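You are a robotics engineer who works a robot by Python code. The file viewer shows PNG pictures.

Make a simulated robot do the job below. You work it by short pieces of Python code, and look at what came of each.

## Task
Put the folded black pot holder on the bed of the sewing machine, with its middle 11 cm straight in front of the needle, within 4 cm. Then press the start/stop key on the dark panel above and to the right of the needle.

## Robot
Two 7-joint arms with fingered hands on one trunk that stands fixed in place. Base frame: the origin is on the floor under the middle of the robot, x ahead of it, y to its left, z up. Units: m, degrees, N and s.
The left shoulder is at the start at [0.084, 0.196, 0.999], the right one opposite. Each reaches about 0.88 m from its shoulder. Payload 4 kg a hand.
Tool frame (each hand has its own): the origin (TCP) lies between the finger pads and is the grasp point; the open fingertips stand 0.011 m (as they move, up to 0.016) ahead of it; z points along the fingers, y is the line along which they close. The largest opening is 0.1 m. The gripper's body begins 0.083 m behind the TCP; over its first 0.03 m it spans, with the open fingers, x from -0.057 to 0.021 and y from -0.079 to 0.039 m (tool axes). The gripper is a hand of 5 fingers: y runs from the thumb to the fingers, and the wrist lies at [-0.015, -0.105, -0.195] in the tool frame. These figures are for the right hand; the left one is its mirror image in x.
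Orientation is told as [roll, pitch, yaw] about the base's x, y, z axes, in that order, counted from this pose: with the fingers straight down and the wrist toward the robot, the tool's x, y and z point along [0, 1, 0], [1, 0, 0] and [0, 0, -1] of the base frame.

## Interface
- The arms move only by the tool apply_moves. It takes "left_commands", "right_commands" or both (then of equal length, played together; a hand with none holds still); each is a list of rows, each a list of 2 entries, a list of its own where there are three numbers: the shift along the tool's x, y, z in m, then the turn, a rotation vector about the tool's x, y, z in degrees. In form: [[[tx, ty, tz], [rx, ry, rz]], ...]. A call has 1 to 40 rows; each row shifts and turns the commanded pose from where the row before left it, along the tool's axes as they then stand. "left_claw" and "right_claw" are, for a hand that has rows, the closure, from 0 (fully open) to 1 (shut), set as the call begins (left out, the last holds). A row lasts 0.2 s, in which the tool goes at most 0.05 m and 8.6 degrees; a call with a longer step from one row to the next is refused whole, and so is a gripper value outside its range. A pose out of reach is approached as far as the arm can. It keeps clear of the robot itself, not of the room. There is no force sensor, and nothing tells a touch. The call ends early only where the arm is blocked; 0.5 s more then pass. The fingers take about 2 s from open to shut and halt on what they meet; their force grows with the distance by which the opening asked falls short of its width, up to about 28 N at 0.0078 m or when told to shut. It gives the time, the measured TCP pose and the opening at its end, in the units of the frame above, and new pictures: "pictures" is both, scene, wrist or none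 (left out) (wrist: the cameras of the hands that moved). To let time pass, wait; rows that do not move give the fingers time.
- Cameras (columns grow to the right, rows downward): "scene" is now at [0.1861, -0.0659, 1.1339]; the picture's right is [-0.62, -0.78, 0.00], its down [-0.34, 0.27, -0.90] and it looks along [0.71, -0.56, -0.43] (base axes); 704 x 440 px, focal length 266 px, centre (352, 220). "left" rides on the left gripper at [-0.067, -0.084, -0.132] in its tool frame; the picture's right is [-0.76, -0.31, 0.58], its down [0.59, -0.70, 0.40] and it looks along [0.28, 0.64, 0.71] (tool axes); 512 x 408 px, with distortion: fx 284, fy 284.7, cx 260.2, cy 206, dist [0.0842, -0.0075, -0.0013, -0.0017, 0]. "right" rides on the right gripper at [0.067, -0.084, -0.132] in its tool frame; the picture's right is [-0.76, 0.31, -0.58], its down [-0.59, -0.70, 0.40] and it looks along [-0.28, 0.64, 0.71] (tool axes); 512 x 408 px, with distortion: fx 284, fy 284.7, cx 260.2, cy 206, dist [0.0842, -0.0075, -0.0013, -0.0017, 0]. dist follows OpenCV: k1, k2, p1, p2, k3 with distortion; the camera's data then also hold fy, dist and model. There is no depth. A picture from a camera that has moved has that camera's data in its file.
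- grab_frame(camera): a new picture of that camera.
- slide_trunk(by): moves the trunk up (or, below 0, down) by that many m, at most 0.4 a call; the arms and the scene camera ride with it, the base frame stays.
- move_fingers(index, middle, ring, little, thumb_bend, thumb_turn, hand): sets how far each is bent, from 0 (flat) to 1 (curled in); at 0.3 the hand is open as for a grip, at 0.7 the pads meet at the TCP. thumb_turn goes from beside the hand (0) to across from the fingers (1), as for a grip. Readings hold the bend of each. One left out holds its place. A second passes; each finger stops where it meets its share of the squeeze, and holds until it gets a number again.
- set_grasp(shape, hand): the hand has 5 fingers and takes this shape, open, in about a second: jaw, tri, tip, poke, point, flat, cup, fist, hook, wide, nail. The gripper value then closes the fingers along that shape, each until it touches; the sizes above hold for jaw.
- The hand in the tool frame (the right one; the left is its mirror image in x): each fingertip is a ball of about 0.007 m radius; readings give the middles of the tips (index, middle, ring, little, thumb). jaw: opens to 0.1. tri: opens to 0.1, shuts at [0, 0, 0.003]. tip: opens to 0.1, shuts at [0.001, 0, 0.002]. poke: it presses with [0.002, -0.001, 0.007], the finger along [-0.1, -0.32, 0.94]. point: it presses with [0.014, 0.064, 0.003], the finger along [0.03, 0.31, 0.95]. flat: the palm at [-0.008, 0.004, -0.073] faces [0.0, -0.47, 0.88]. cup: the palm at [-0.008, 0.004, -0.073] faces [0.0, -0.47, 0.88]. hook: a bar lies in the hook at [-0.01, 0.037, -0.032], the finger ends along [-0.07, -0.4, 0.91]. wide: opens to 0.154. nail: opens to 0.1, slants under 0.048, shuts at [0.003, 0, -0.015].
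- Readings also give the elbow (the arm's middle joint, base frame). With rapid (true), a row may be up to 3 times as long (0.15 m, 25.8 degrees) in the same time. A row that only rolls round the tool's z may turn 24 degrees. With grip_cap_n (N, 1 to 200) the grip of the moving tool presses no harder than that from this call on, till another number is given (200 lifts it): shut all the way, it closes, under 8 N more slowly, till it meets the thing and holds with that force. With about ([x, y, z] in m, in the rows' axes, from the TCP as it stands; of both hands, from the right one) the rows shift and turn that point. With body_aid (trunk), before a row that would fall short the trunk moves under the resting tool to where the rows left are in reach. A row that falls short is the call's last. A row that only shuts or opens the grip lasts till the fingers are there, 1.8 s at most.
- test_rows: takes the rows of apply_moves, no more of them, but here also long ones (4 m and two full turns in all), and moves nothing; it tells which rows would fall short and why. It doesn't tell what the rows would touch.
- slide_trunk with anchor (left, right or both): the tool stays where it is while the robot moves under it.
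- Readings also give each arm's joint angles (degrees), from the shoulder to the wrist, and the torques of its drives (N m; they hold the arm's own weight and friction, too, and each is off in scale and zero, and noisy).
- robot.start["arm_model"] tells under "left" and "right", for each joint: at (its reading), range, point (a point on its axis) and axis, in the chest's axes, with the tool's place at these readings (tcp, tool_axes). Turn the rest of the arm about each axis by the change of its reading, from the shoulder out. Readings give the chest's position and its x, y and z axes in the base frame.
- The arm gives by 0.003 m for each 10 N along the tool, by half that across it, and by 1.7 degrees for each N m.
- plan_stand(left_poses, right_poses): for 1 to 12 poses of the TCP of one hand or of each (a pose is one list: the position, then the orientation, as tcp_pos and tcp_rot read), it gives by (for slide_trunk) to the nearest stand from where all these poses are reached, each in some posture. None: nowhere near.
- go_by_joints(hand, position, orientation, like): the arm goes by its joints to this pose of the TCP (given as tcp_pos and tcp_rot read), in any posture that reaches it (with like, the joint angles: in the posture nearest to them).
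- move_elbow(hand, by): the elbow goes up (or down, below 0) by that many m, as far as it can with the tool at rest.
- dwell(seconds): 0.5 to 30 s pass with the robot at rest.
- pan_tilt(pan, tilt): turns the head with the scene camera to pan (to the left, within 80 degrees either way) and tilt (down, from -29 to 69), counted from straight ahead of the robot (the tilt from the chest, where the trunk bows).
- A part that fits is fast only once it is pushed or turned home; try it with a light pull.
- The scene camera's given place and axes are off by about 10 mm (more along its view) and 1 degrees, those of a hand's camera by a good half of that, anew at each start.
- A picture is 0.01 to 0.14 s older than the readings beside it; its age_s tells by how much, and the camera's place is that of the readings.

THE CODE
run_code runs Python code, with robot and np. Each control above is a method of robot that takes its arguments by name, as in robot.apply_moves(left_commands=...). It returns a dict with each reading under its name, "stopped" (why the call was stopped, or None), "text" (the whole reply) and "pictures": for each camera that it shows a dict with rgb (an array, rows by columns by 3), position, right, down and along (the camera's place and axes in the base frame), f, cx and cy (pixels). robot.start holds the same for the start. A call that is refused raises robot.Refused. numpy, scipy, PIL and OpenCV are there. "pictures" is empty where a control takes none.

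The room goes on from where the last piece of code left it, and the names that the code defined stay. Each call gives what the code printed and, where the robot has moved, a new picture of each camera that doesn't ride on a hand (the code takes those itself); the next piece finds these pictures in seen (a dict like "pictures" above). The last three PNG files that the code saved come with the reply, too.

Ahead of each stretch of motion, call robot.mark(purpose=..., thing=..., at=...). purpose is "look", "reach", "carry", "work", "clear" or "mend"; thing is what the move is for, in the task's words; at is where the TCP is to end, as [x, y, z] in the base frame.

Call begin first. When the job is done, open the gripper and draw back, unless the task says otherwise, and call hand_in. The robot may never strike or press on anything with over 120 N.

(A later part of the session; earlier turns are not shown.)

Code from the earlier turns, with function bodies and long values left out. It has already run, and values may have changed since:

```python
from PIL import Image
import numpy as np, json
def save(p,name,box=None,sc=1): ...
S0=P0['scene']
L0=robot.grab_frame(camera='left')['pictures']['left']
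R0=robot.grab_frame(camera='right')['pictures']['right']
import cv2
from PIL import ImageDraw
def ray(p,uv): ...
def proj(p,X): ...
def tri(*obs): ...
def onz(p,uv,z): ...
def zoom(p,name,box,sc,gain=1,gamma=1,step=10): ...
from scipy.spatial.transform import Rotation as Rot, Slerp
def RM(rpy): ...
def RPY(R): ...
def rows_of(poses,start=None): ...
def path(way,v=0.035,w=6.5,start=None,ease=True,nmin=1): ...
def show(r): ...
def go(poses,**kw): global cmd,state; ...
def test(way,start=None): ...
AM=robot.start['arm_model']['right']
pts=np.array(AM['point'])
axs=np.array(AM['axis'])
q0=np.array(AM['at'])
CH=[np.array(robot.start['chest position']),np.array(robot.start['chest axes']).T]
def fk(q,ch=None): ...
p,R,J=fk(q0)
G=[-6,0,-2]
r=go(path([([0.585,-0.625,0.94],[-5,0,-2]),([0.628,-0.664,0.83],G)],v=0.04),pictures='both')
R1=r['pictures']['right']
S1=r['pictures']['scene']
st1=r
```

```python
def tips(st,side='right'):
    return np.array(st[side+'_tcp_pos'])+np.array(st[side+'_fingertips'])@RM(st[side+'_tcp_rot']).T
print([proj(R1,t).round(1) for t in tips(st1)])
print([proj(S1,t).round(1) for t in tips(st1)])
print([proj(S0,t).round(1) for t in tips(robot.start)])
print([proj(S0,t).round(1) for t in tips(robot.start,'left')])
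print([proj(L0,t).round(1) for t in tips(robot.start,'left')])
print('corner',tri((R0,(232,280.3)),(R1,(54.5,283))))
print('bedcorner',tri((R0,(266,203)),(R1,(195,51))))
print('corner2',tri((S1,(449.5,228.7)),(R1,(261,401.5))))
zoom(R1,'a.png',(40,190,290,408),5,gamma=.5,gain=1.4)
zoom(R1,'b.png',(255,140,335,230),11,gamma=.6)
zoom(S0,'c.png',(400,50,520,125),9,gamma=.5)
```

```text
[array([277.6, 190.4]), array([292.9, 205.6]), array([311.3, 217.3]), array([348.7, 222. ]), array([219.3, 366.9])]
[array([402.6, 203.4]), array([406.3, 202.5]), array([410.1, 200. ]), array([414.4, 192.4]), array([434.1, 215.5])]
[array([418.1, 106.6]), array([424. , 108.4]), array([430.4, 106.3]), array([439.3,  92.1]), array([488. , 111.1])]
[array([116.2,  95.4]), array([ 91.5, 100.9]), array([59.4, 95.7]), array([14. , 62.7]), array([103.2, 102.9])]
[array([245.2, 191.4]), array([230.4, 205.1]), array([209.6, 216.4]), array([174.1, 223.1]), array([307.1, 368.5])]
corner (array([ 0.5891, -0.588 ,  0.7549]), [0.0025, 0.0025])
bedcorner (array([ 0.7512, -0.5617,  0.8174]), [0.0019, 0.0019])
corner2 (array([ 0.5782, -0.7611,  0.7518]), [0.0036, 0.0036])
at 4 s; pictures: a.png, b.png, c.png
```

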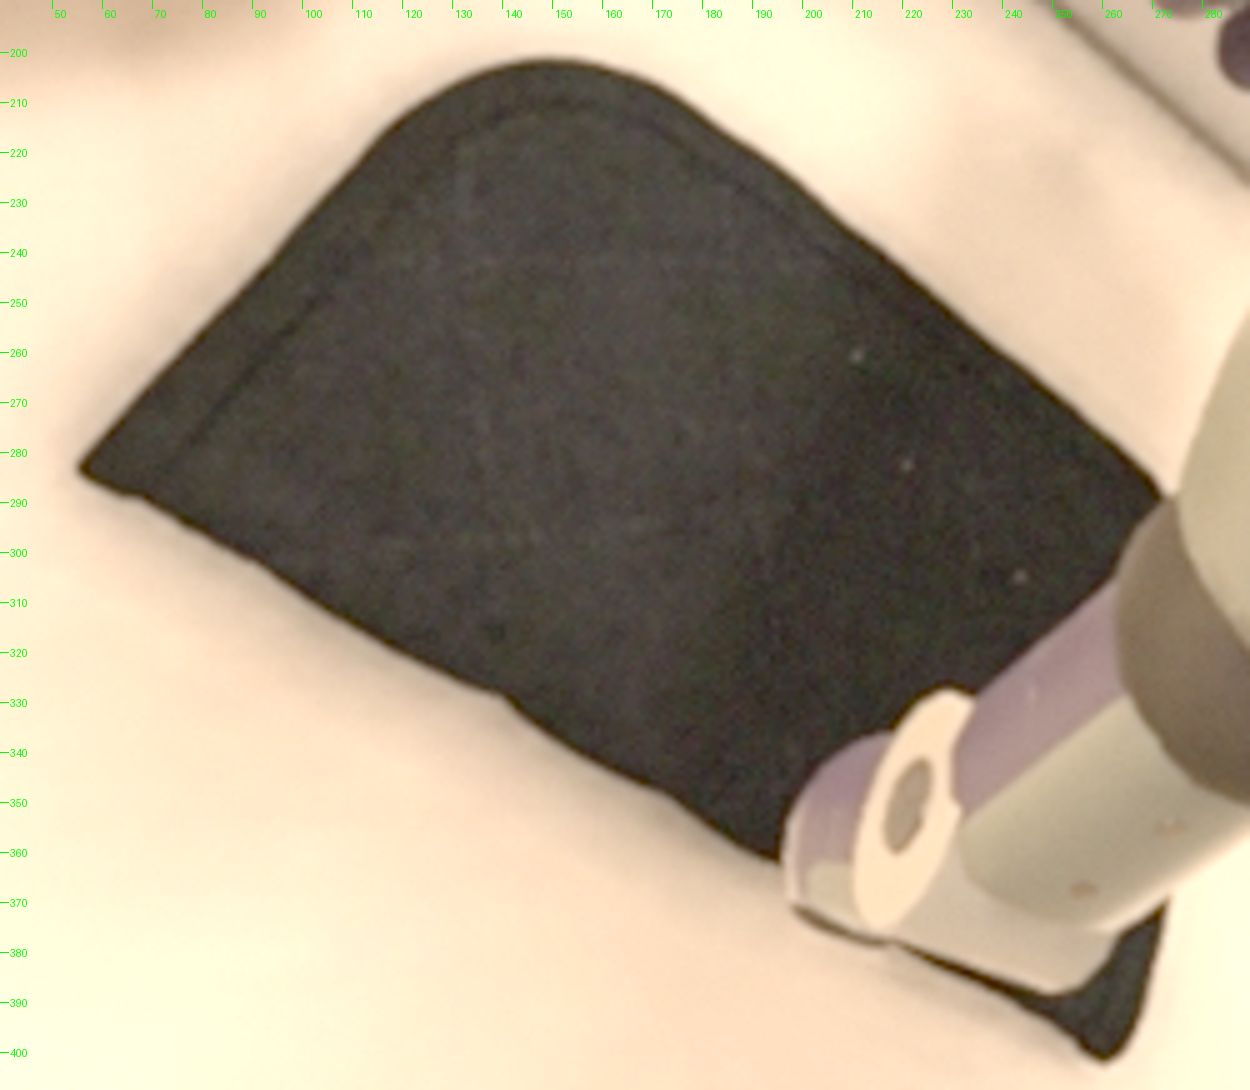

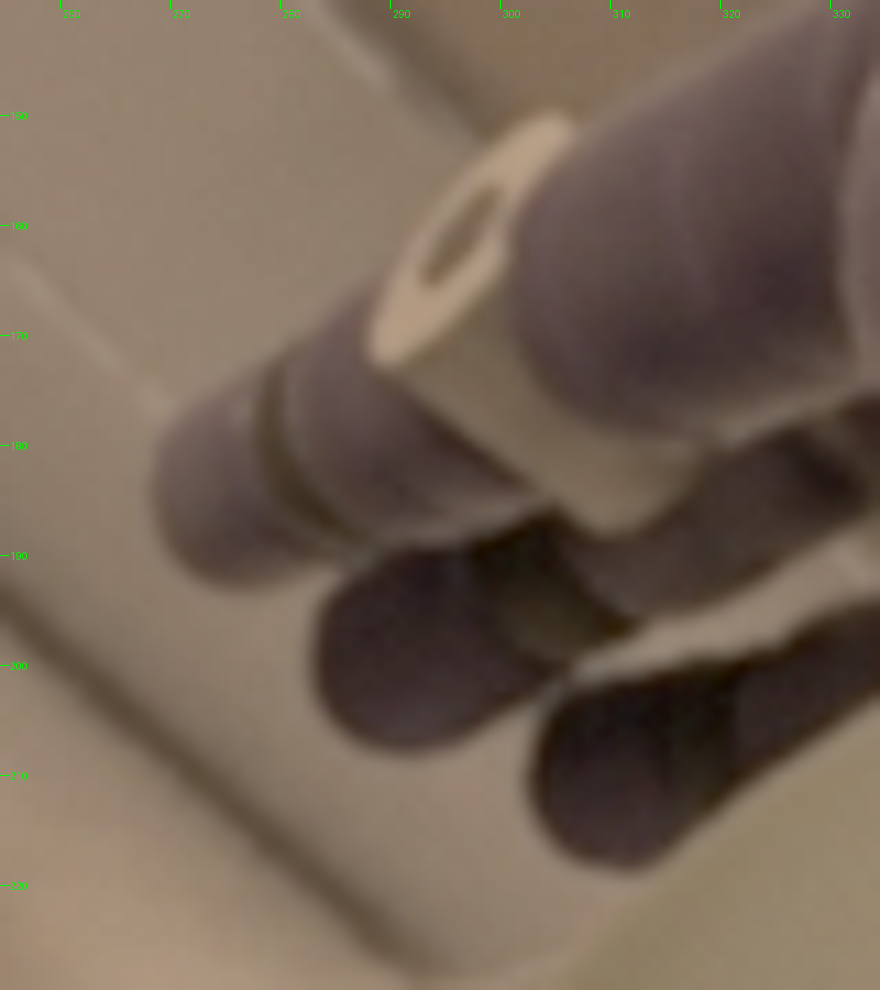

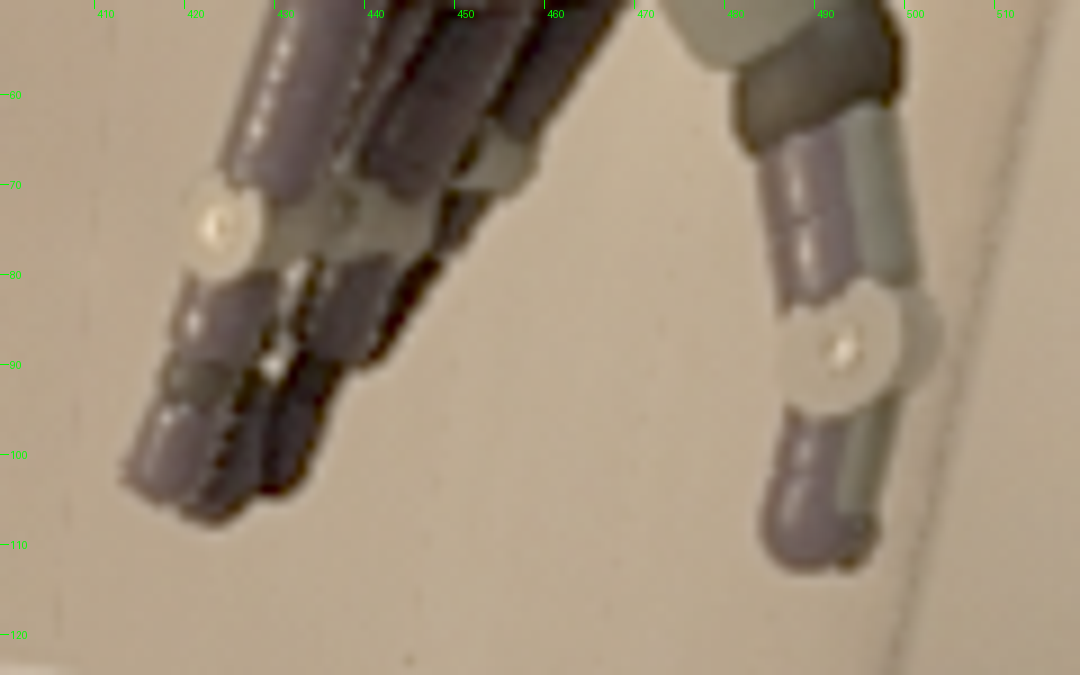

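```python
from scipy.optimize import least_squares
def corr(p,x):
    C=np.array([p['right'],p['down'],p['along']]).T
    U,_,Vt=np.linalg.svd(C);C=U@Vt
    q=dict(p);q['position']=np.array(p['position'])+C@x[:3]
    C2=C@Rot.from_rotvec(x[3:]).as_matrix();q['right'],q['down'],q['along']=C2.T
    return q
V={'S0':(S0,0),'S1':(S1,0),'R0':(R0,1),'R1':(R1,1),'L0':(L0,2)}
OBS={
'bobbin':dict(S0=(298.2,223.2),R0=(187,129.8),L0=(436.4,70.5)),
'plBL':dict(S0=(279.5,217),R0=(191,105.5),L0=(401,67.7)),
'plBR':dict(S0=(302.7,210.7),R0=(219,129),L0=(437.7,35.5)),
'plFR':dict(S0=(316.5,220.3),R0=(203,149),L0=(471,50.6)),
'foot':dict(S0=(291,217.2),R0=(196,117),L0=(419,60.5)),
'head':dict(S0=(272,204.3),R0=(172.7,81.5),L0=(394,67.5)),
'pTL':dict(S0=(310.8,158.7),R0=(251.8,91.8)),
'pTR':dict(S0=(339.2,154.3),R0=(289.8,127.7)),
'pBR':dict(S0=(339.3,166.5),R0=(278.3,138.4)),
'pBL':dict(S0=(310,194.5),R0=(223.3,122.5),L0=(455.5,11.5)),
'led':dict(S0=(318,175.5),R0=(245.6,117.3)),
'ph1':dict(S0=(409.7,246.2),R0=(232,280.3),R1=(55,283)),
'ph2':dict(S0=(449.5,228.7),R1=(260.5,401.5)),
'legR':dict(S0=(382,248.0),R0=(214.5,246.3),R1=(10,167)),
'legM':dict(S0=(288.5,290.5),R0=(83,157),L0=(443,178)),
'bedc':dict(S0=(366.5,205.8),R0=(266,203),R1=(195,51)),
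'pencil':dict(S0=(448.3,202),R1=(390.5,336.5)),
'dispBL':dict(S0=(385.7,165.5),R1=(404,16.5)),
'dispBR':dict(S0=(408.6,160.7),R1=(479,138.5)),
'knob':dict(S0=(392,180.5),R1=(346,100.5)),
}
nom=np.array([[0.006,0.056,0],[-0.011,0.057,0.004],[-0.028,0.0575,0.0005],[-0.043,0.054,-0.021],[0,-0.058,0.003]])
def ntips(st): return np.array(st['right_tcp_pos'])+nom@RM(st['right_tcp_rot']).T
t0,t1=ntips(robot.start),ntips(st1)
KN=[('R1',t1[0],(277.2,184.3),1),('R1',t1[1],(291.8,199),1),('R1',t1[2],(311.5,209.5),1.2),('R1',t1[4],(213,360),4),
('S0',t0[0],(418,101),1),('S0',t0[1],(423,103),1),('S0',t0[2],(429.5,100.3),1),('S0',t0[4],(489.5,107.5),1),('S1',t1[4],(433,214),.8),('S1',t1[0],(401,200.5),.8)]
def BA(verbose=True):
    global CX,PT,VC
    names=list(OBS);vn=list(V)
    X0=np.array([tri(*[(V[k][0],uv) for k,uv in OBS[n].items()])[0] for n in names])
    def cams(x):
        out={}
        for i,k in enumerate(vn):
            e=x[18+6*i:24+6*i]
            out[k]=corr(V[k][0],x[6*V[k][1]:6*V[k][1]+6]+e)
        return out
    no=18+6*len(vn)
    def res(x):
        c=cams(x);X=x[no:].reshape(-1,3);r=[]
        for n,Xi in zip(names,X):
            for k,uv in OBS[n].items(): r+=list((proj(c[k],Xi)-uv)/(0.5 if k[0]=='S' else 0.8))
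        for k,Xk,uv,s in KN: r+=list((proj(c[k],Xk)-uv)/s)
        r+=list(x[:6]/np.array([.006,.006,.01,.012,.012,.012]))
        for j in (6,12): r+=list(x[j:j+6]/np.array([.0035,.0035,.005,.007,.007,.007]))
        for i,k in enumerate(vn): r+=list(x[18+6*i:24+6*i]/(np.array([.0005]*3+[.0015]*3)*(0.2 if k[0]=='S' else 1)))
        return np.array(r)
    s=least_squares(res,np.r_[np.zeros(no),X0.ravel()],loss='soft_l1',f_scale=1.5,x_scale=0.01)
    CX=s.x[:18].reshape(3,6);VC=cams(s.x);PT=dict(zip(names,s.x[no:].reshape(-1,3)))
    sd=np.sqrt(np.diag(np.linalg.inv(s.jac.T@s.jac)))[no:].reshape(-1,3)
    print('cost',s.cost);print((CX[:,:3]*1000).round(1),np.degrees(CX[:,3:]).round(2))
    if verbose:
        for n,e in zip(names,sd): print(n,PT[n].round(4),(e*1000).round(1),{k:(proj(VC[k],PT[n])-uv).round(1).tolist() for k,uv in OBS[n].items()})
        for k,Xk,uv,s_ in KN: print(k,(proj(VC[k],Xk)-uv).round(1))
BA()
```

```text
cost 15.740153729740047
[[ 6.6 -1.3  9.9]
 [ 1.5  2.3 -1.5]
 [ 0.4 -1.3  1.1]] [[-0.67 -0.18 -0.47]
 [-0.63 -0.28 -0.26]
 [ 0.54  0.08  0.48]]
bobbin [ 0.7645 -0.3498  0.8164] [4.2 1.9 3.5] {'S0': [-0.1, 0.1], 'R0': [-0.1, -0.0], 'L0': [0.1, -0.3]}
plBL [ 0.8243 -0.3253  0.8184] [5.  1.9 3.8] {'S0': [0.1, 0.3], 'R0': [-0.1, -0.4], 'L0': [0.1, -0.4]}
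plBR [ 0.8263 -0.397   0.8178] [5.  2.3 3.7] {'S0': [-0.0, 0.0], 'R0': [0.2, -0.3], 'L0': [0.2, 0.2]}
plFR [ 0.7492 -0.3957  0.8181] [4.1 2.  3.4] {'S0': [-0.2, -0.2], 'R0': [0.1, 0.3], 'L0': [0.1, 0.2]}
foot [ 0.8049 -0.3482  0.82  ] [4.8 2.  3.7] {'S0': [-0.5, -0.2], 'R0': [0.3, 0.4], 'L0': [0.5, 0.3]}
head [ 0.7662 -0.289   0.8852] [4.2 1.7 3. ] {'S0': [0.4, -0.0], 'R0': [0.0, -0.1], 'L0': [-0.5, 0.2]}
pTL [ 0.7639 -0.3992  0.9788] [4.1 1.9 2.3] {'S0': [0.1, 0.1], 'R0': [0.0, -0.1]}
pTR [ 0.7626 -0.4834  0.9792] [4.2 2.4 2.3] {'S0': [-0.0, -0.0], 'R0': [-0.0, 0.0]}
pBR [ 0.7641 -0.4842  0.9464] [4.3 2.4 2.5] {'S0': [-0.0, -0.0], 'R0': [-0.0, 0.1]}
pBL [ 0.7732 -0.3945  0.8839] [4.1 2.  2.9] {'S0': [-0.2, 0.0], 'R0': [0.1, -0.0], 'L0': [0.2, 0.0]}
led [ 0.765  -0.4177  0.9329] [4.2 2.  2.6] {'S0': [0.1, 0.1], 'R0': [0.0, -0.1]}
ph1 [ 0.585  -0.5927  0.7438] [1.6 1.3 2.5] {'S0': [0.2, -0.2], 'R0': [-1.0, 0.3], 'R1': [0.1, -0.1]}
ph2 [ 0.5763 -0.7662  0.7457] [1.7 3.6 3.8] {'S0': [-0.1, 0.0], 'R1': [0.0, 0.1]}
legR [ 0.6323 -0.5318  0.7368] [1.8 1.3 2.3] {'S0': [-0.1, 0.1], 'R0': [0.5, -0.3], 'R1': [-0.1, 0.1]}
legM [ 0.631  -0.2494  0.7366] [3.5 1.8 4.2] {'S0': [0.1, -0.1], 'R0': [-0.4, 1.0], 'L0': [-0.8, -0.4]}
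bedc [ 0.7394 -0.5643  0.8198] [2.6 1.1 2. ] {'S0': [-0.0, -0.1], 'R0': [-0.0, 0.0], 'R1': [-0.0, 0.0]}
pencil [ 0.7116 -0.9627  0.7429] [ 8.1 16.5  9. ] {'S0': [0.0, -0.0], 'R1': [-0.0, -0.0]}
dispBL [ 0.7434 -0.6389  0.9292] [3.9 1.8 1.4] {'S0': [-0.0, 0.1], 'R1': [0.0, -0.0]}
dispBR [ 0.7341 -0.7286  0.9311] [7.6 6.2 1.7] {'S0': [-0.3, 0.5], 'R1': [0.2, 0.1]}
knob [ 0.7272 -0.6533  0.8857] [4.2 2.1 2. ] {'S0': [-0.0, -0.4], 'R1': [-0.1, 0.1]}
R1 [ 0.4 -0.7]
R1 [-0.3  0.1]
R1 [-0.5  0.7]
R1 [ 3.1 -4.2]
S0 [-0.5  0.1]
S0 [0.5 0.6]
S0 [0.6 0.8]
S0 [-0. -1.]
S1 [ 0.7 -0.3]
S1 [1.  0.2]
at 4 s; pictures: none, as the robot has not moved
```

```python
def projN(p,X):
    d=X-p['position'];c=np.stack([d@p['right'],d@p['down'],d@p['along']],-1)
    x,y=c[...,0]/c[...,2],c[...,1]/c[...,2]
    if 'dist' in p:
        k1,k2,p1,p2,_=p['dist'];r2=x*x+y*y;f=1+k1*r2+k2*r2*r2
        x,y=x*f+2*p1*x*y+p2*(r2+2*x*x),y*f+p1*(r2+2*y*y)+2*p2*x*y
    return x*p['f']+p['cx'],y*p.get('fy',p['f'])+p['cy']
def top(p,z,xr,yr,res=0.00025,gamma=.55):
    xs=np.arange(xr[1],xr[0],-res);ys=np.arange(yr[1],yr[0],-res)
    X=np.stack([*np.meshgrid(xs,ys,indexing='ij'),np.full((len(xs),len(ys)),z)],-1)
    u,v=projN(p,X);a=cv2.remap(p['rgb'],u.astype('f4'),v.astype('f4'),cv2.INTER_CUBIC)
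    im=Image.fromarray(((a/255.)**gamma*255).astype('u1'));d=ImageDraw.Draw(im)
    for x in np.arange(np.ceil(xr[0]*50)/50,xr[1],.02):
        r=(xr[1]-x)/res;d.line([(0,r),(im.width,r)],fill=(0,200,0));d.text((2,r),'%.2f'%x,fill=(0,0,255))
    for y in np.arange(np.ceil(yr[0]*50)/50,yr[1],.02):
        c=(yr[1]-y)/res;d.line([(c,0),(c,im.height)],fill=(0,200,0));d.text((c+2,2),'%.2f'%y,fill=(0,0,255))
    return im
top(VC['R1'],0.744,(0.55,0.70),(-0.80,-0.56)).save('a.png')
top(VC['S0'],0.744,(0.55,0.70),(-0.80,-0.56)).save('b.png')
top(VC['R0'],0.744,(0.55,0.70),(-0.80,-0.56)).save('c.png')
```

```text
at 4 s; pictures: a.png, b.png, c.png
```

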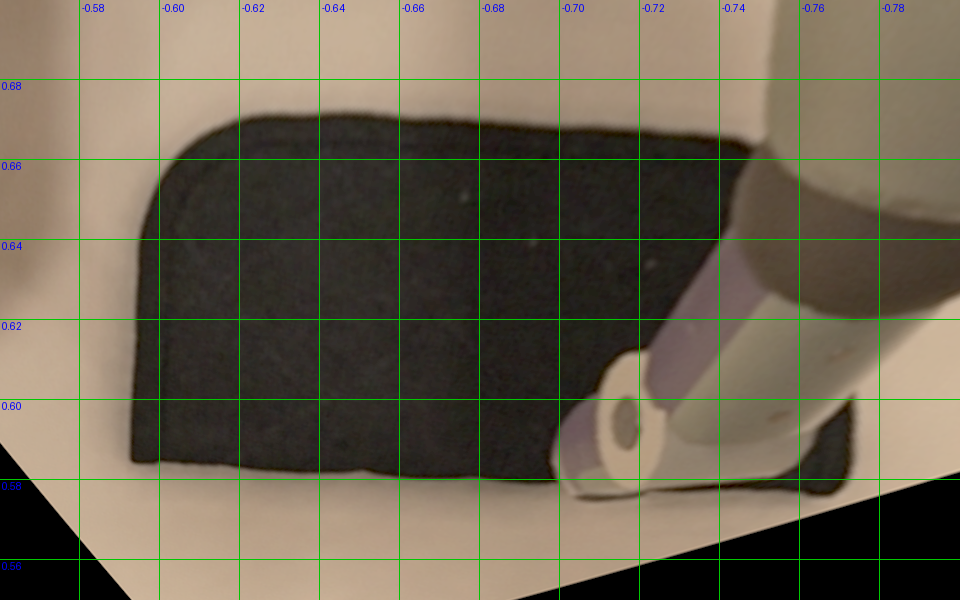

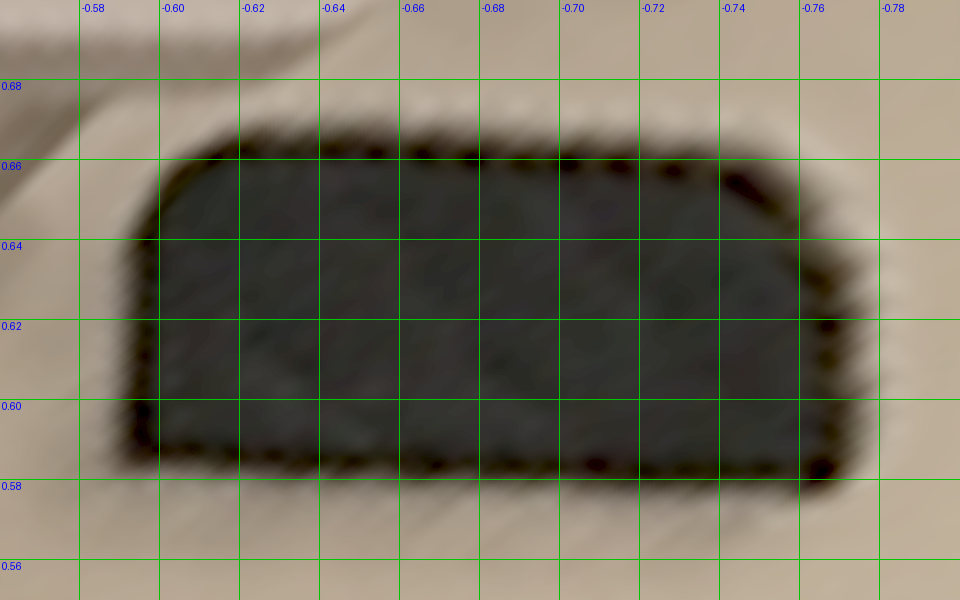

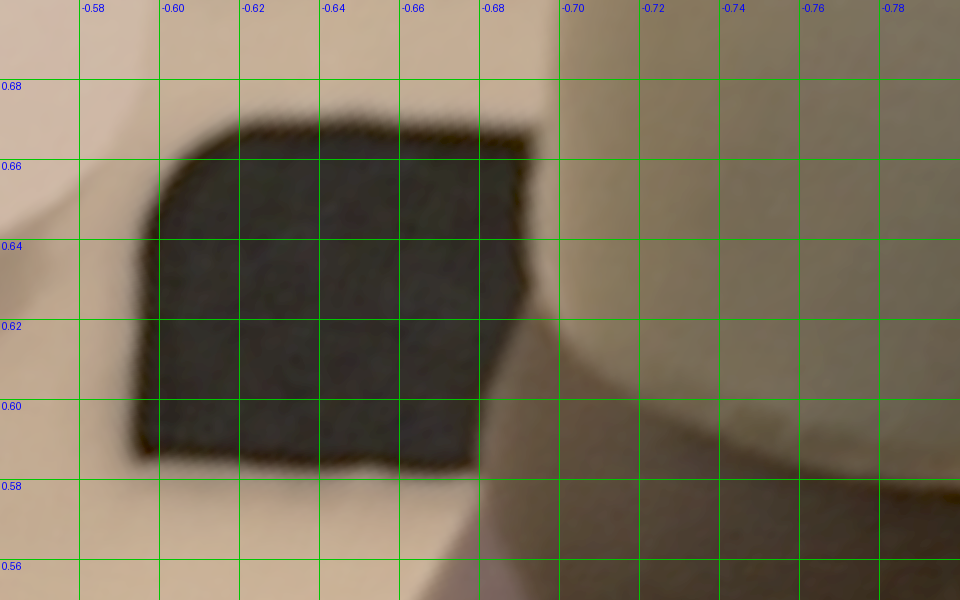

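```python
G=[-10,0,-2.6]
robot.mark(purpose='reach',thing='folded black pot holder',at=[0.6245,-0.677,0.746])
r=go(path([([0.6240,-0.677,0.768],G)],v=0.025),pictures='both')
R2=r['pictures']['right'];S2=r['pictures']['scene'];st2=r
zoom(R2,'a.png',(0,0,512,408),2,gamma=.6,step=20)
zoom(S2,'b.png',(370,180,470,260),10,gamma=.6)
top(corr(R2,CX[1]),0.744,(0.55,0.70),(-0.80,-0.56)).save('c.png')
print(ntips(r))
```

```text
stopped None
clock 5.5
right_tcp_pos [0.6248, -0.6774, 0.7696]
right_tcp_rot [-10.1, 0.0, -2.4]
right_gripper_width 0.0999
right_bend [0.3, 0.3, 0.3, 0.3, 0.3, 0.98]
right_fingertips [[0.0062, 0.0554, 0.0006], [-0.0113, 0.0566, 0.0038], [-0.0278, 0.0564, 0.001], [-0.0434, 0.0532, -0.0209], [-0.0004, -0.0577, 0.0028]]
right_joint angles [-57.5, 117.1, 38.7, 45.1, 132.0, -36.9, -34.0]
right_joint torques [14.66, 5.48, 6.29, -4.65, 0.28, 0.79, 0.01]
right_elbow [0.2519, -0.4949, 1.0384]
chest position [0.0636, -0.0004, 1.0026]
[[ 0.68099824 -0.6738432   0.7685478 ]
 [ 0.68126713 -0.6913078   0.76759102]
 [ 0.68109154 -0.70743737  0.77401802]
 [ 0.6771341  -0.71827832  0.79781534]
 [ 0.56682885 -0.67549685  0.76664649]]
at 5 s; pictures: scene, a.png, b.png, c.png
```

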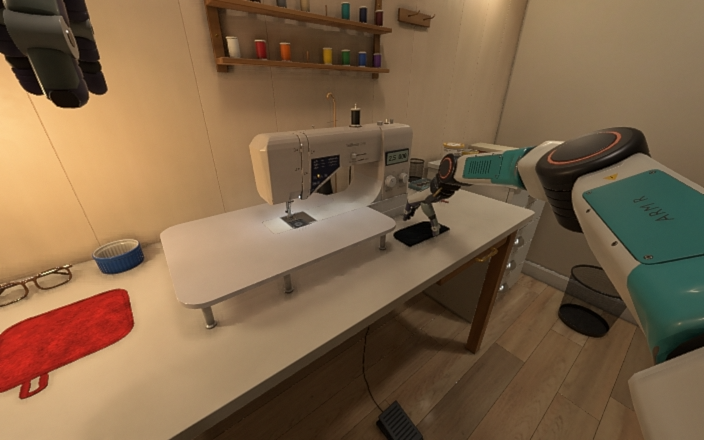

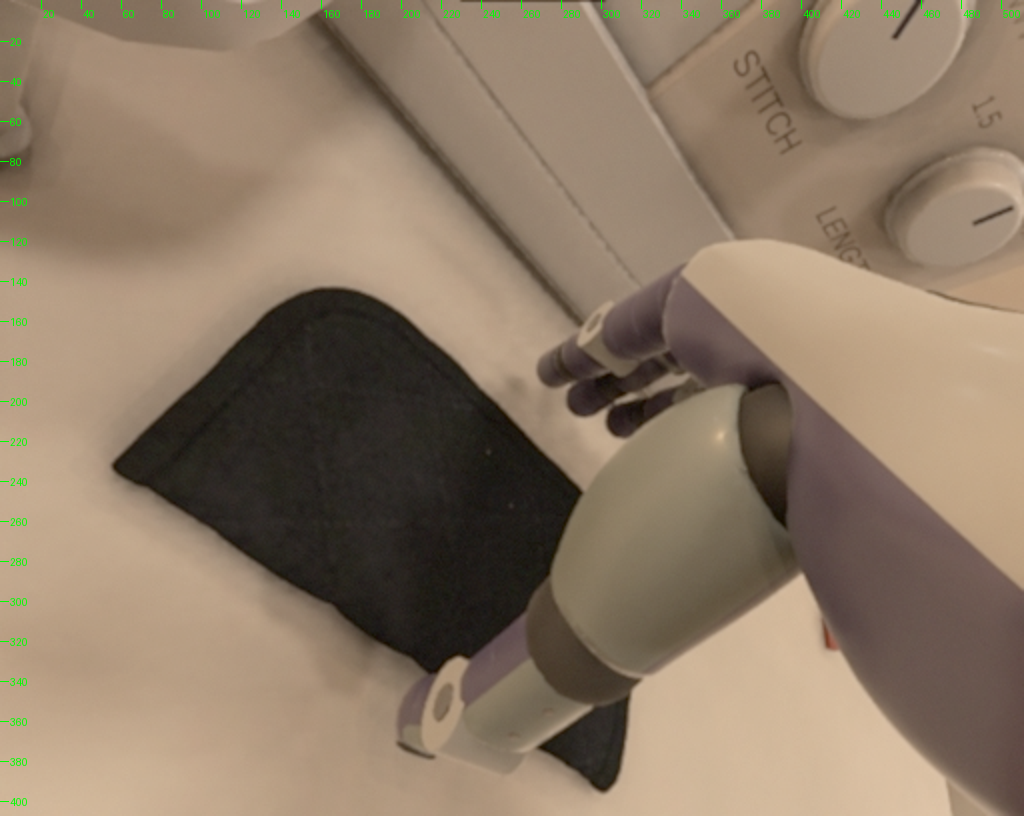

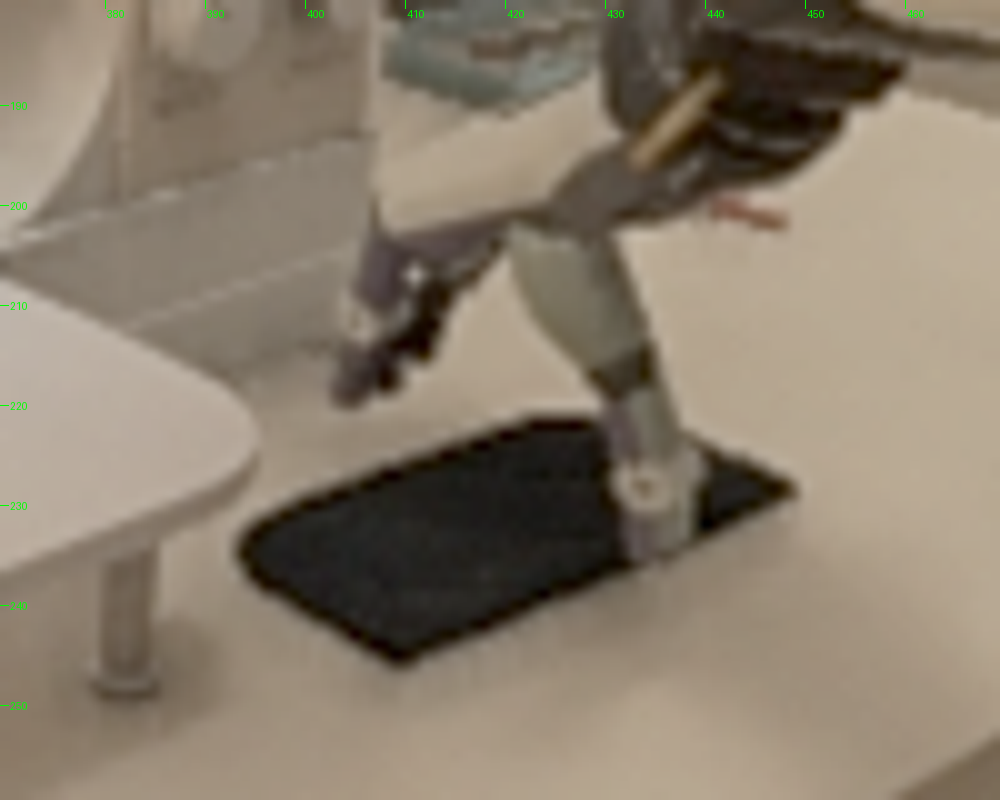

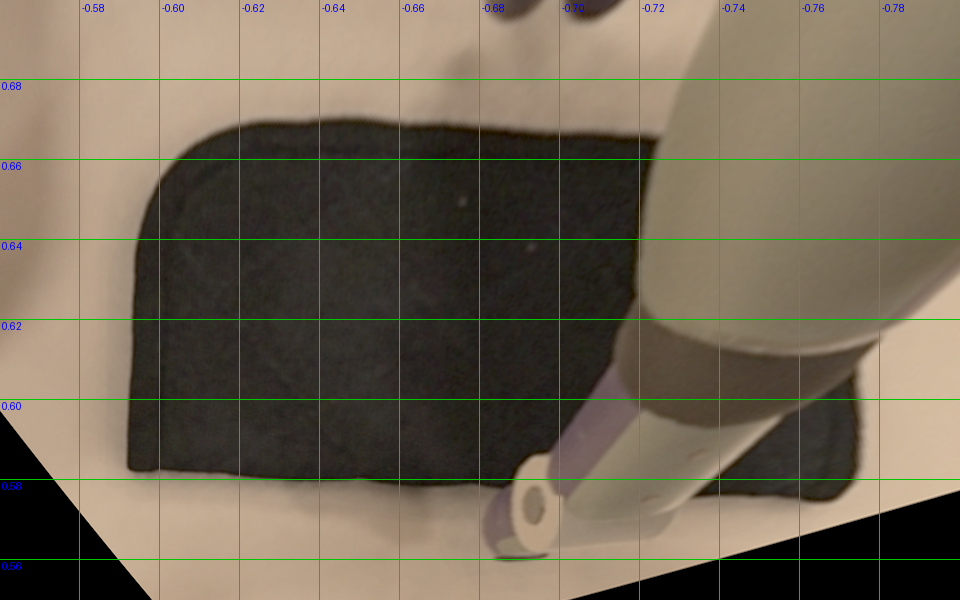

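```python
def blob(p,uv,r=3,sign=1):
    g=p['rgb'].astype(float).mean(2)*sign;g=cv2.GaussianBlur(g,(0,0),.8)
    u,v=int(round(uv[0])),int(round(uv[1]));w=g[v-r:v+r+1,u-r:u+r+1];w=np.clip(w-(np.median(w)+w.max())/2,0,None)
    yy,xx=np.mgrid[v-r:v+r+1,u-r:u+r+1];return (float((w*xx).sum()/w.sum()),float((w*yy).sum()/w.sum()))
V['R2']=(R2,1);V['S2']=(S2,0)
OBS['sp1']=dict(R1=blob(R1,(211,260.5)),R2=blob(R2,(244,225)))
OBS['sp2']=dict(R1=blob(R1,(221,282.5)),R2=blob(R2,(255,252)))
OBS['ph1']['R2']=(55.3,232.5);OBS['ph2']['R2']=(301.5,395)
OBS['notch']=dict(R1=(140,328.7),R2=(166,301))
OBS['crease']=dict(R1=(270.5,115.5),R2=(323,45))
OBS['pencil']['R2']=(415,323.5)
t2=ntips(st2)
KN+=[('S2',t2[4],(434,233.6),.8),('S2',t2[0],(404.5,218),.8)]
BA()
zoom(R2,'a.png',(40,190,200,330),7,gamma=.5,gain=1.5)
zoom(R2,'b.png',(230,310,340,408),9,gamma=.5,gain=1.5)
```

```text
cost 21.377245344668218
[[ 7.5 -1.9 10.4]
 [ 2.7  1.6 -1.3]
 [ 0.7 -1.3  1. ]] [[-0.72 -0.21 -0.59]
 [-0.77 -0.44 -0.31]
 [ 0.49  0.13  0.47]]
bobbin [ 0.7636 -0.35    0.8163] [4.1 1.8 3.4] {'S0': [-0.1, 0.1], 'R0': [-0.1, -0.0], 'L0': [0.1, -0.3]}
plBL [ 0.8234 -0.3255  0.8181] [4.9 1.9 3.7] {'S0': [0.1, 0.3], 'R0': [-0.1, -0.4], 'L0': [0.1, -0.4]}
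plBR [ 0.8253 -0.3971  0.8176] [4.9 2.3 3.6] {'S0': [0.0, 0.0], 'R0': [0.3, -0.3], 'L0': [0.2, 0.2]}
plFR [ 0.7483 -0.3959  0.818 ] [4.  2.  3.3] {'S0': [-0.2, -0.2], 'R0': [0.1, 0.3], 'L0': [0.1, 0.2]}
foot [ 0.804  -0.3484  0.8198] [4.7 2.  3.6] {'S0': [-0.5, -0.2], 'R0': [0.3, 0.4], 'L0': [0.5, 0.3]}
head [ 0.7655 -0.2893  0.8849] [4.1 1.6 2.9] {'S0': [0.4, -0.0], 'R0': [-0.0, -0.1], 'L0': [-0.5, 0.2]}
pTL [ 0.7637 -0.3994  0.9784] [4.  1.9 2.3] {'S0': [0.1, 0.1], 'R0': [0.0, -0.1]}
pTR [ 0.7623 -0.4835  0.9789] [4.1 2.4 2.2] {'S0': [-0.0, -0.0], 'R0': [-0.0, 0.0]}
pBR [ 0.7637 -0.4842  0.9461] [4.2 2.4 2.5] {'S0': [-0.0, -0.0], 'R0': [-0.0, 0.1]}
pBL [ 0.7725 -0.3947  0.8837] [4.  2.  2.8] {'S0': [-0.2, 0.0], 'R0': [0.1, 0.0], 'L0': [0.2, 0.0]}
led [ 0.7646 -0.4178  0.9326] [4.2 2.  2.6] {'S0': [0.1, 0.1], 'R0': [0.0, -0.1]}
ph1 [ 0.5844 -0.5926  0.7439] [1.5 1.2 2.3] {'S0': [0.2, -0.1], 'R0': [-1.0, 0.3], 'R1': [-0.2, 0.1], 'R2': [0.2, -0.2]}
ph2 [ 0.5756 -0.7655  0.7471] [1.5 3.  2.9] {'S0': [-0.1, -0.1], 'R1': [0.1, 0.3], 'R2': [-0.1, -0.2]}
legR [ 0.6316 -0.5317  0.7373] [1.7 1.3 2.2] {'S0': [-0.1, 0.1], 'R0': [0.6, -0.4], 'R1': [-0.1, 0.2]}
legM [ 0.6299 -0.2498  0.737 ] [3.4 1.7 4.1] {'S0': [0.1, -0.1], 'R0': [-0.4, 1.1], 'L0': [-0.7, -0.4]}
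bedc [ 0.7389 -0.5642  0.8199] [2.5 1.1 2. ] {'S0': [-0.0, -0.1], 'R0': [0.1, -0.1], 'R1': [-0.1, 0.1]}
pencil [ 0.7117 -0.9624  0.7427] [4.8 9.3 4.7] {'S0': [0.0, 0.1], 'R1': [-0.0, -0.3], 'R2': [0.1, 0.3]}
dispBL [ 0.7432 -0.6388  0.9291] [3.7 1.7 1.4] {'S0': [-0.0, 0.1], 'R1': [0.0, -0.0]}
dispBR [ 0.7339 -0.7281  0.9309] [7.3 5.9 1.7] {'S0': [-0.3, 0.6], 'R1': [0.2, 0.1]}
knob [ 0.7269 -0.6531  0.8857] [4. 2. 2.] {'S0': [-0.0, -0.4], 'R1': [-0.2, 0.1]}
sp1 [ 0.6493 -0.675   0.7465] [2.8 2.4 4.2] {'R1': [0.1, 0.1], 'R2': [-0.1, -0.1]}
sp2 [ 0.6377 -0.6917  0.7471] [2.6 2.7 4.2] {'R1': [0.1, 0.2], 'R2': [-0.1, -0.2]}
notch [ 0.5821 -0.6507  0.7446] [1.7 2.2 5. ] {'R1': [0.1, 0.1], 'R2': [-0.0, -0.1]}
crease [ 0.7562 -0.6359  0.818 ] [4.4 1.5 2.5] {'R1': [-0.8, -0.8], 'R2': [0.5, 0.6]}
R1 [ 0.4 -0.7]
R1 [-0.3  0.1]
R1 [-0.4  0.7]
R1 [ 2.4 -4.4]
S0 [-0.5  0.1]
S0 [0.5 0.6]
S0 [0.6 0.8]
S0 [-0.  -0.8]
S1 [ 0.6 -0.2]
S1 [1.  0.2]
S2 [ 0.5 -1.1]
S2 [-0.4  0.2]
at 5 s; pictures: a.png, b.png
```

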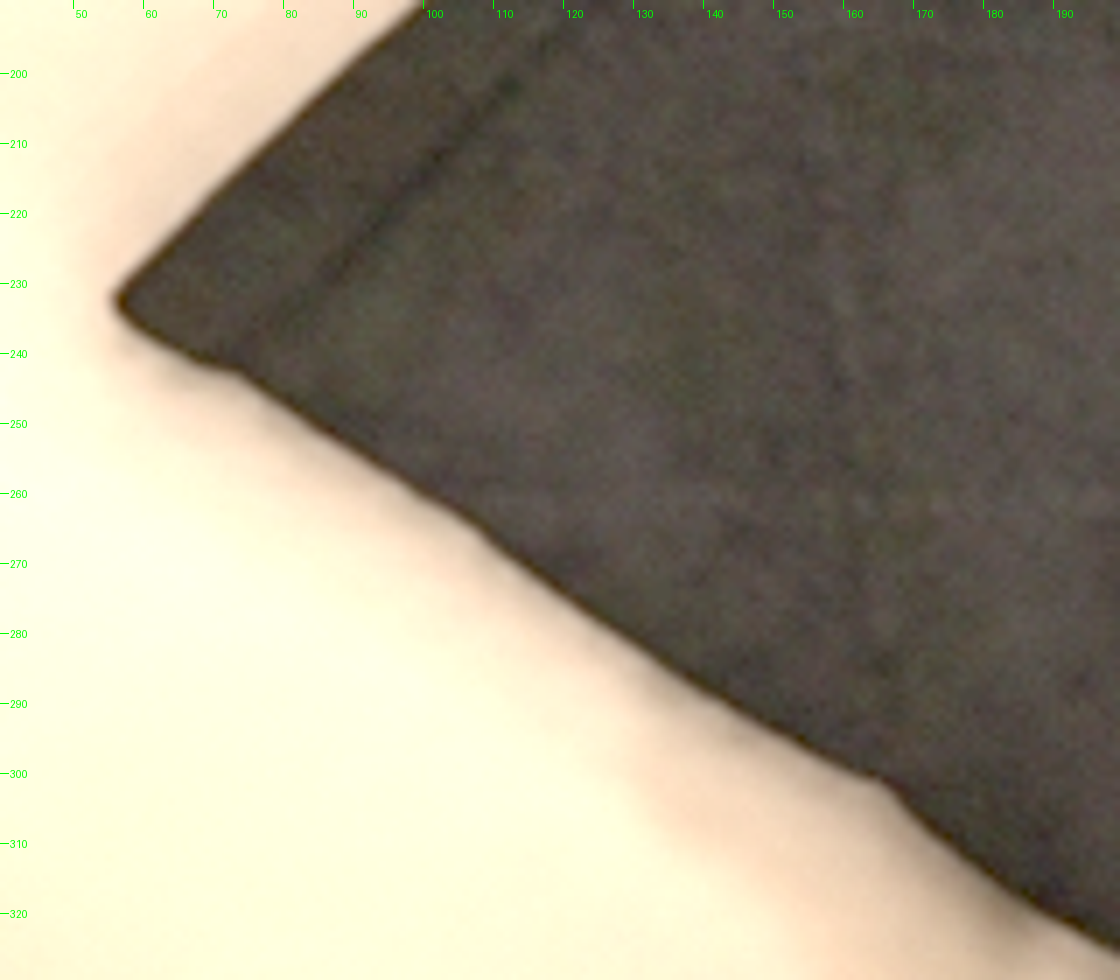

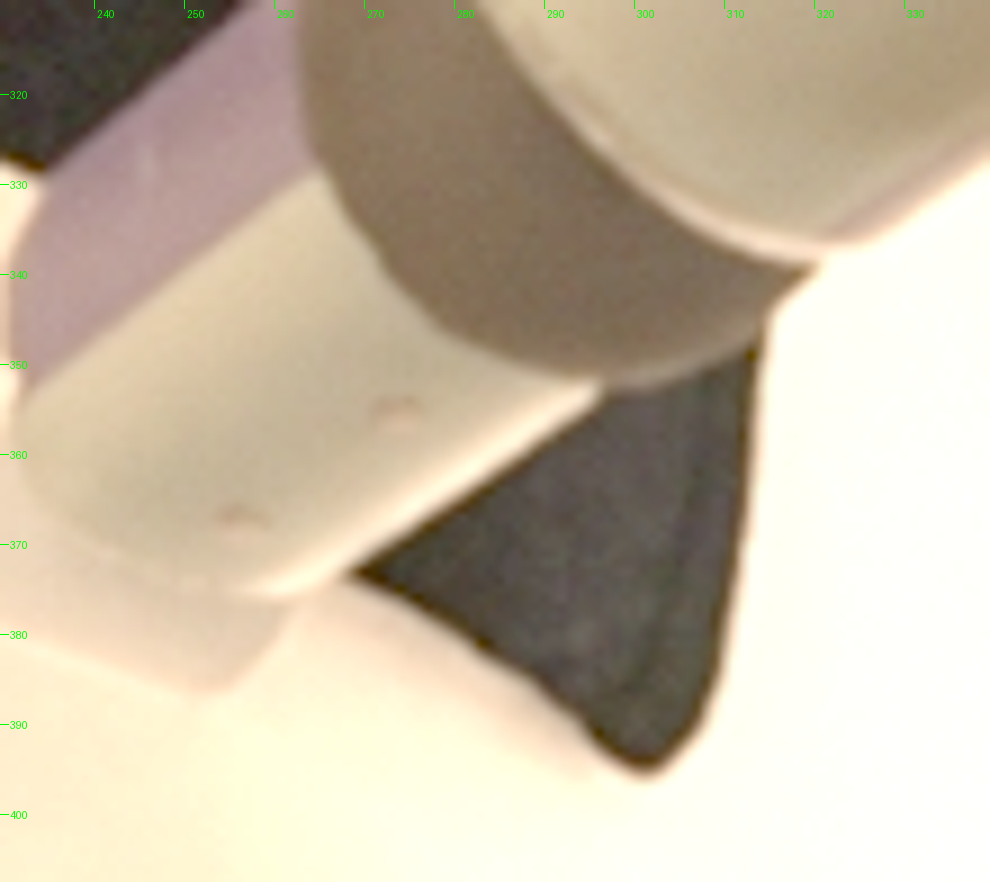

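```python
r=go(path([([0.6233,-0.677,0.7455],G)],v=0.012),pictures='both')
R3=r['pictures']['right'];S3=r['pictures']['scene'];st3=r
zoom(R3,'a.png',(40,100,380,408),3,gamma=.6,step=20)
zoom(S3,'b.png',(370,180,470,260),10,gamma=.6)
print(ntips(r))
```

```text
stopped None
clock 6.8
right_tcp_pos [0.625, -0.6757, 0.7499]
right_tcp_rot [-10.3, 0.3, -2.6]
right_gripper_width 0.0999
right_bend [0.3, 0.3, 0.3, 0.3, 0.29, 0.98]
right_fingertips [[0.0062, 0.0554, 0.0006], [-0.0113, 0.0566, 0.0038], [-0.0278, 0.0564, 0.001], [-0.0434, 0.0532, -0.0209], [-0.0009, -0.0579, 0.0025]]
right_joint angles [-61.2, 117.6, 40.1, 44.1, 133.6, -35.4, -35.1]
right_joint torques [11.32, 3.81, 4.02, -3.21, 0.13, 0.41, -0.05]
right_elbow [0.2581, -0.4885, 1.027]
chest position [0.0635, 0.0001, 1.0028]
[[ 0.68120377 -0.6723428   0.74853399]
 [ 0.68140685 -0.68981125  0.74763286]
 [ 0.68120988 -0.70591914  0.75411339]
 [ 0.67734312 -0.71666882  0.77796695]
 [ 0.56702073 -0.67360414  0.74725207]]
at 7 s; pictures: scene, a.png, b.png
```

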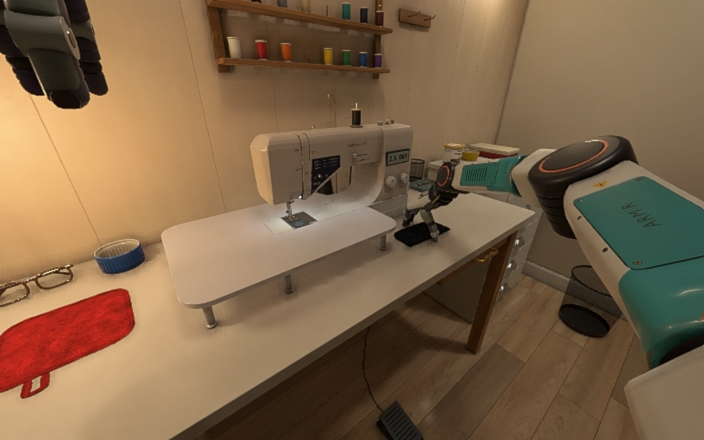

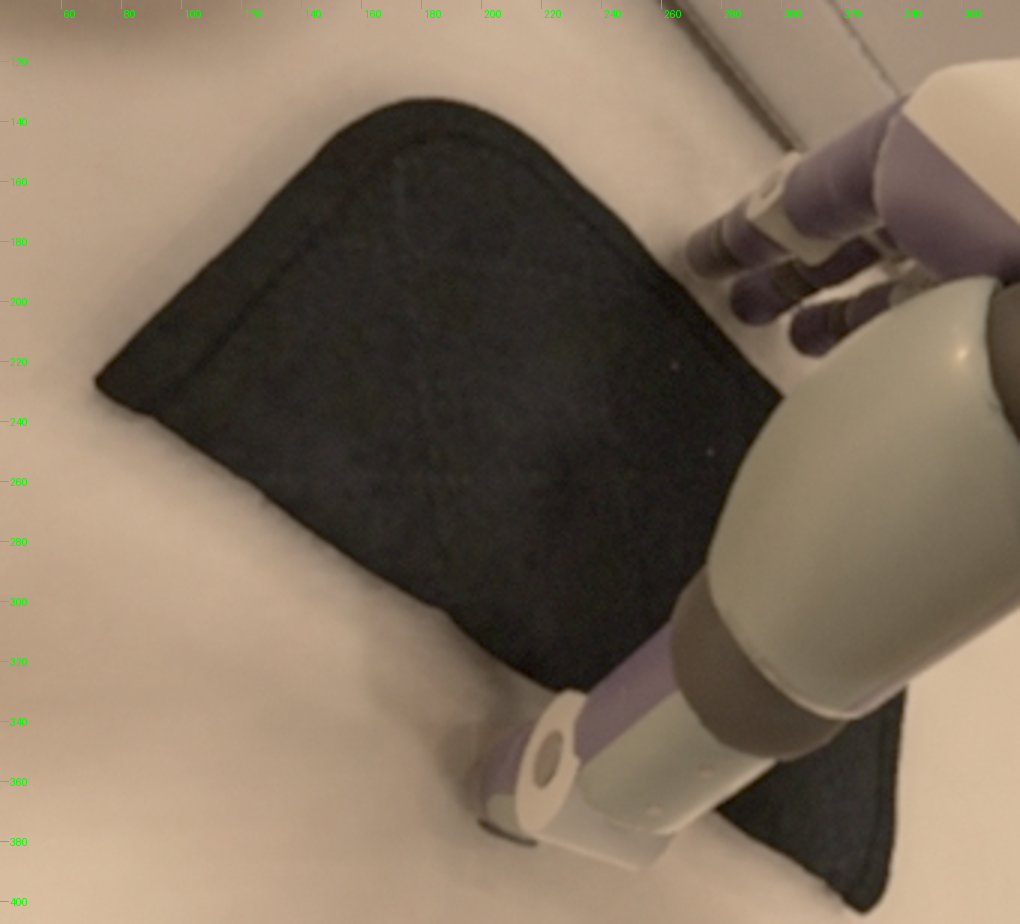

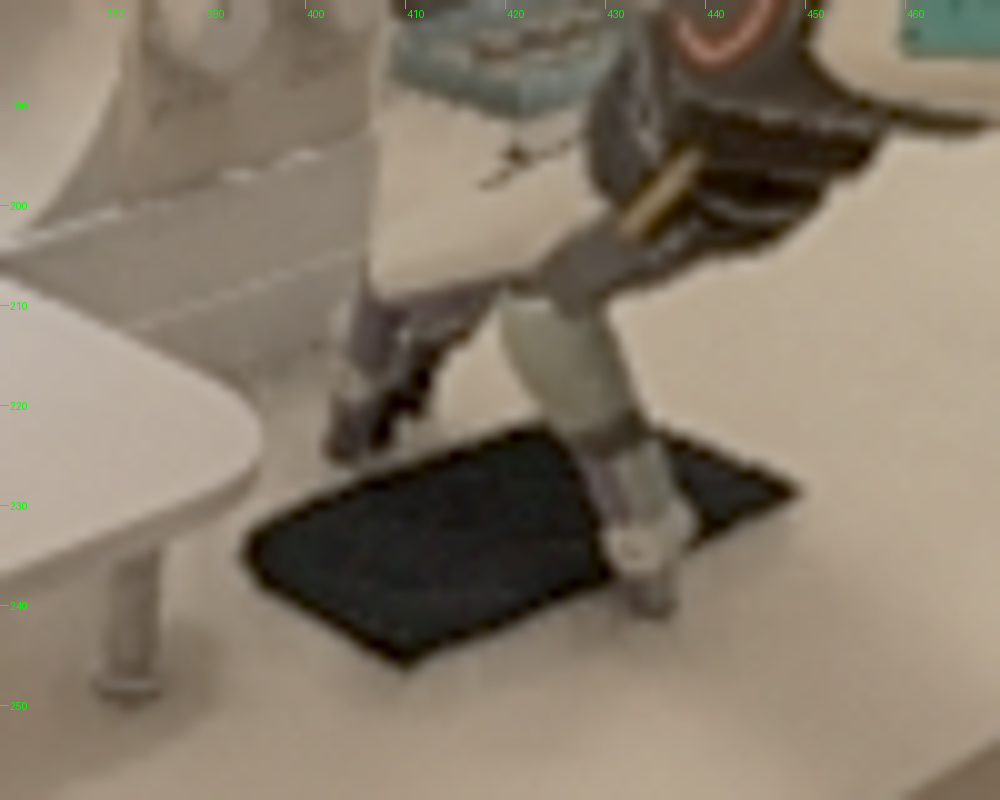

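```python
pp=(np.array([0.6233,-0.677,0.7487]),RM(G))
r=go([pp]*5,right_claw=0.25,grip_cap_n=8,pictures='both')
R4=r['pictures']['right'];S4=r['pictures']['scene'];st4=r
zoom(R4,'a.png',(40,100,380,408),3,gamma=.6,step=20)
zoom(S4,'b.png',(370,180,470,260),10,gamma=.6)
print(tips(r))
```

```text
stopped None
clock 8.3
right_tcp_pos [0.6223, -0.6776, 0.7528]
right_tcp_rot [-10.2, 0.2, -2.5]
right_gripper_width 0.0685
right_bend [0.44, 0.43, 0.46, 0.46, 0.42, 0.99]
right_fingertips [[0.0064, 0.0395, 0.0035], [-0.0109, 0.0411, 0.0038], [-0.0269, 0.0377, 0.0005], [-0.0432, 0.0379, -0.0142], [0.0001, -0.0412, 0.0035]]
right_joint angles [-60.5, 117.3, 39.8, 44.7, 133.0, -35.4, -34.6]
right_joint torques [12.11, 4.27, 5.12, -3.12, 0.24, 0.66, -0.06]
right_elbow [0.2564, -0.493, 1.0273]
chest position [0.0643, -0.0001, 1.0037]
[[ 0.66199392 -0.67364861  0.74808412]
 [ 0.66285703 -0.69078227  0.75084683]
 [ 0.65882011 -0.70578321  0.75693986]
 [ 0.65849422 -0.71922103  0.77429321]
 [ 0.58110465 -0.67632325  0.74948144]]
at 8 s; pictures: scene, a.png, b.png
```

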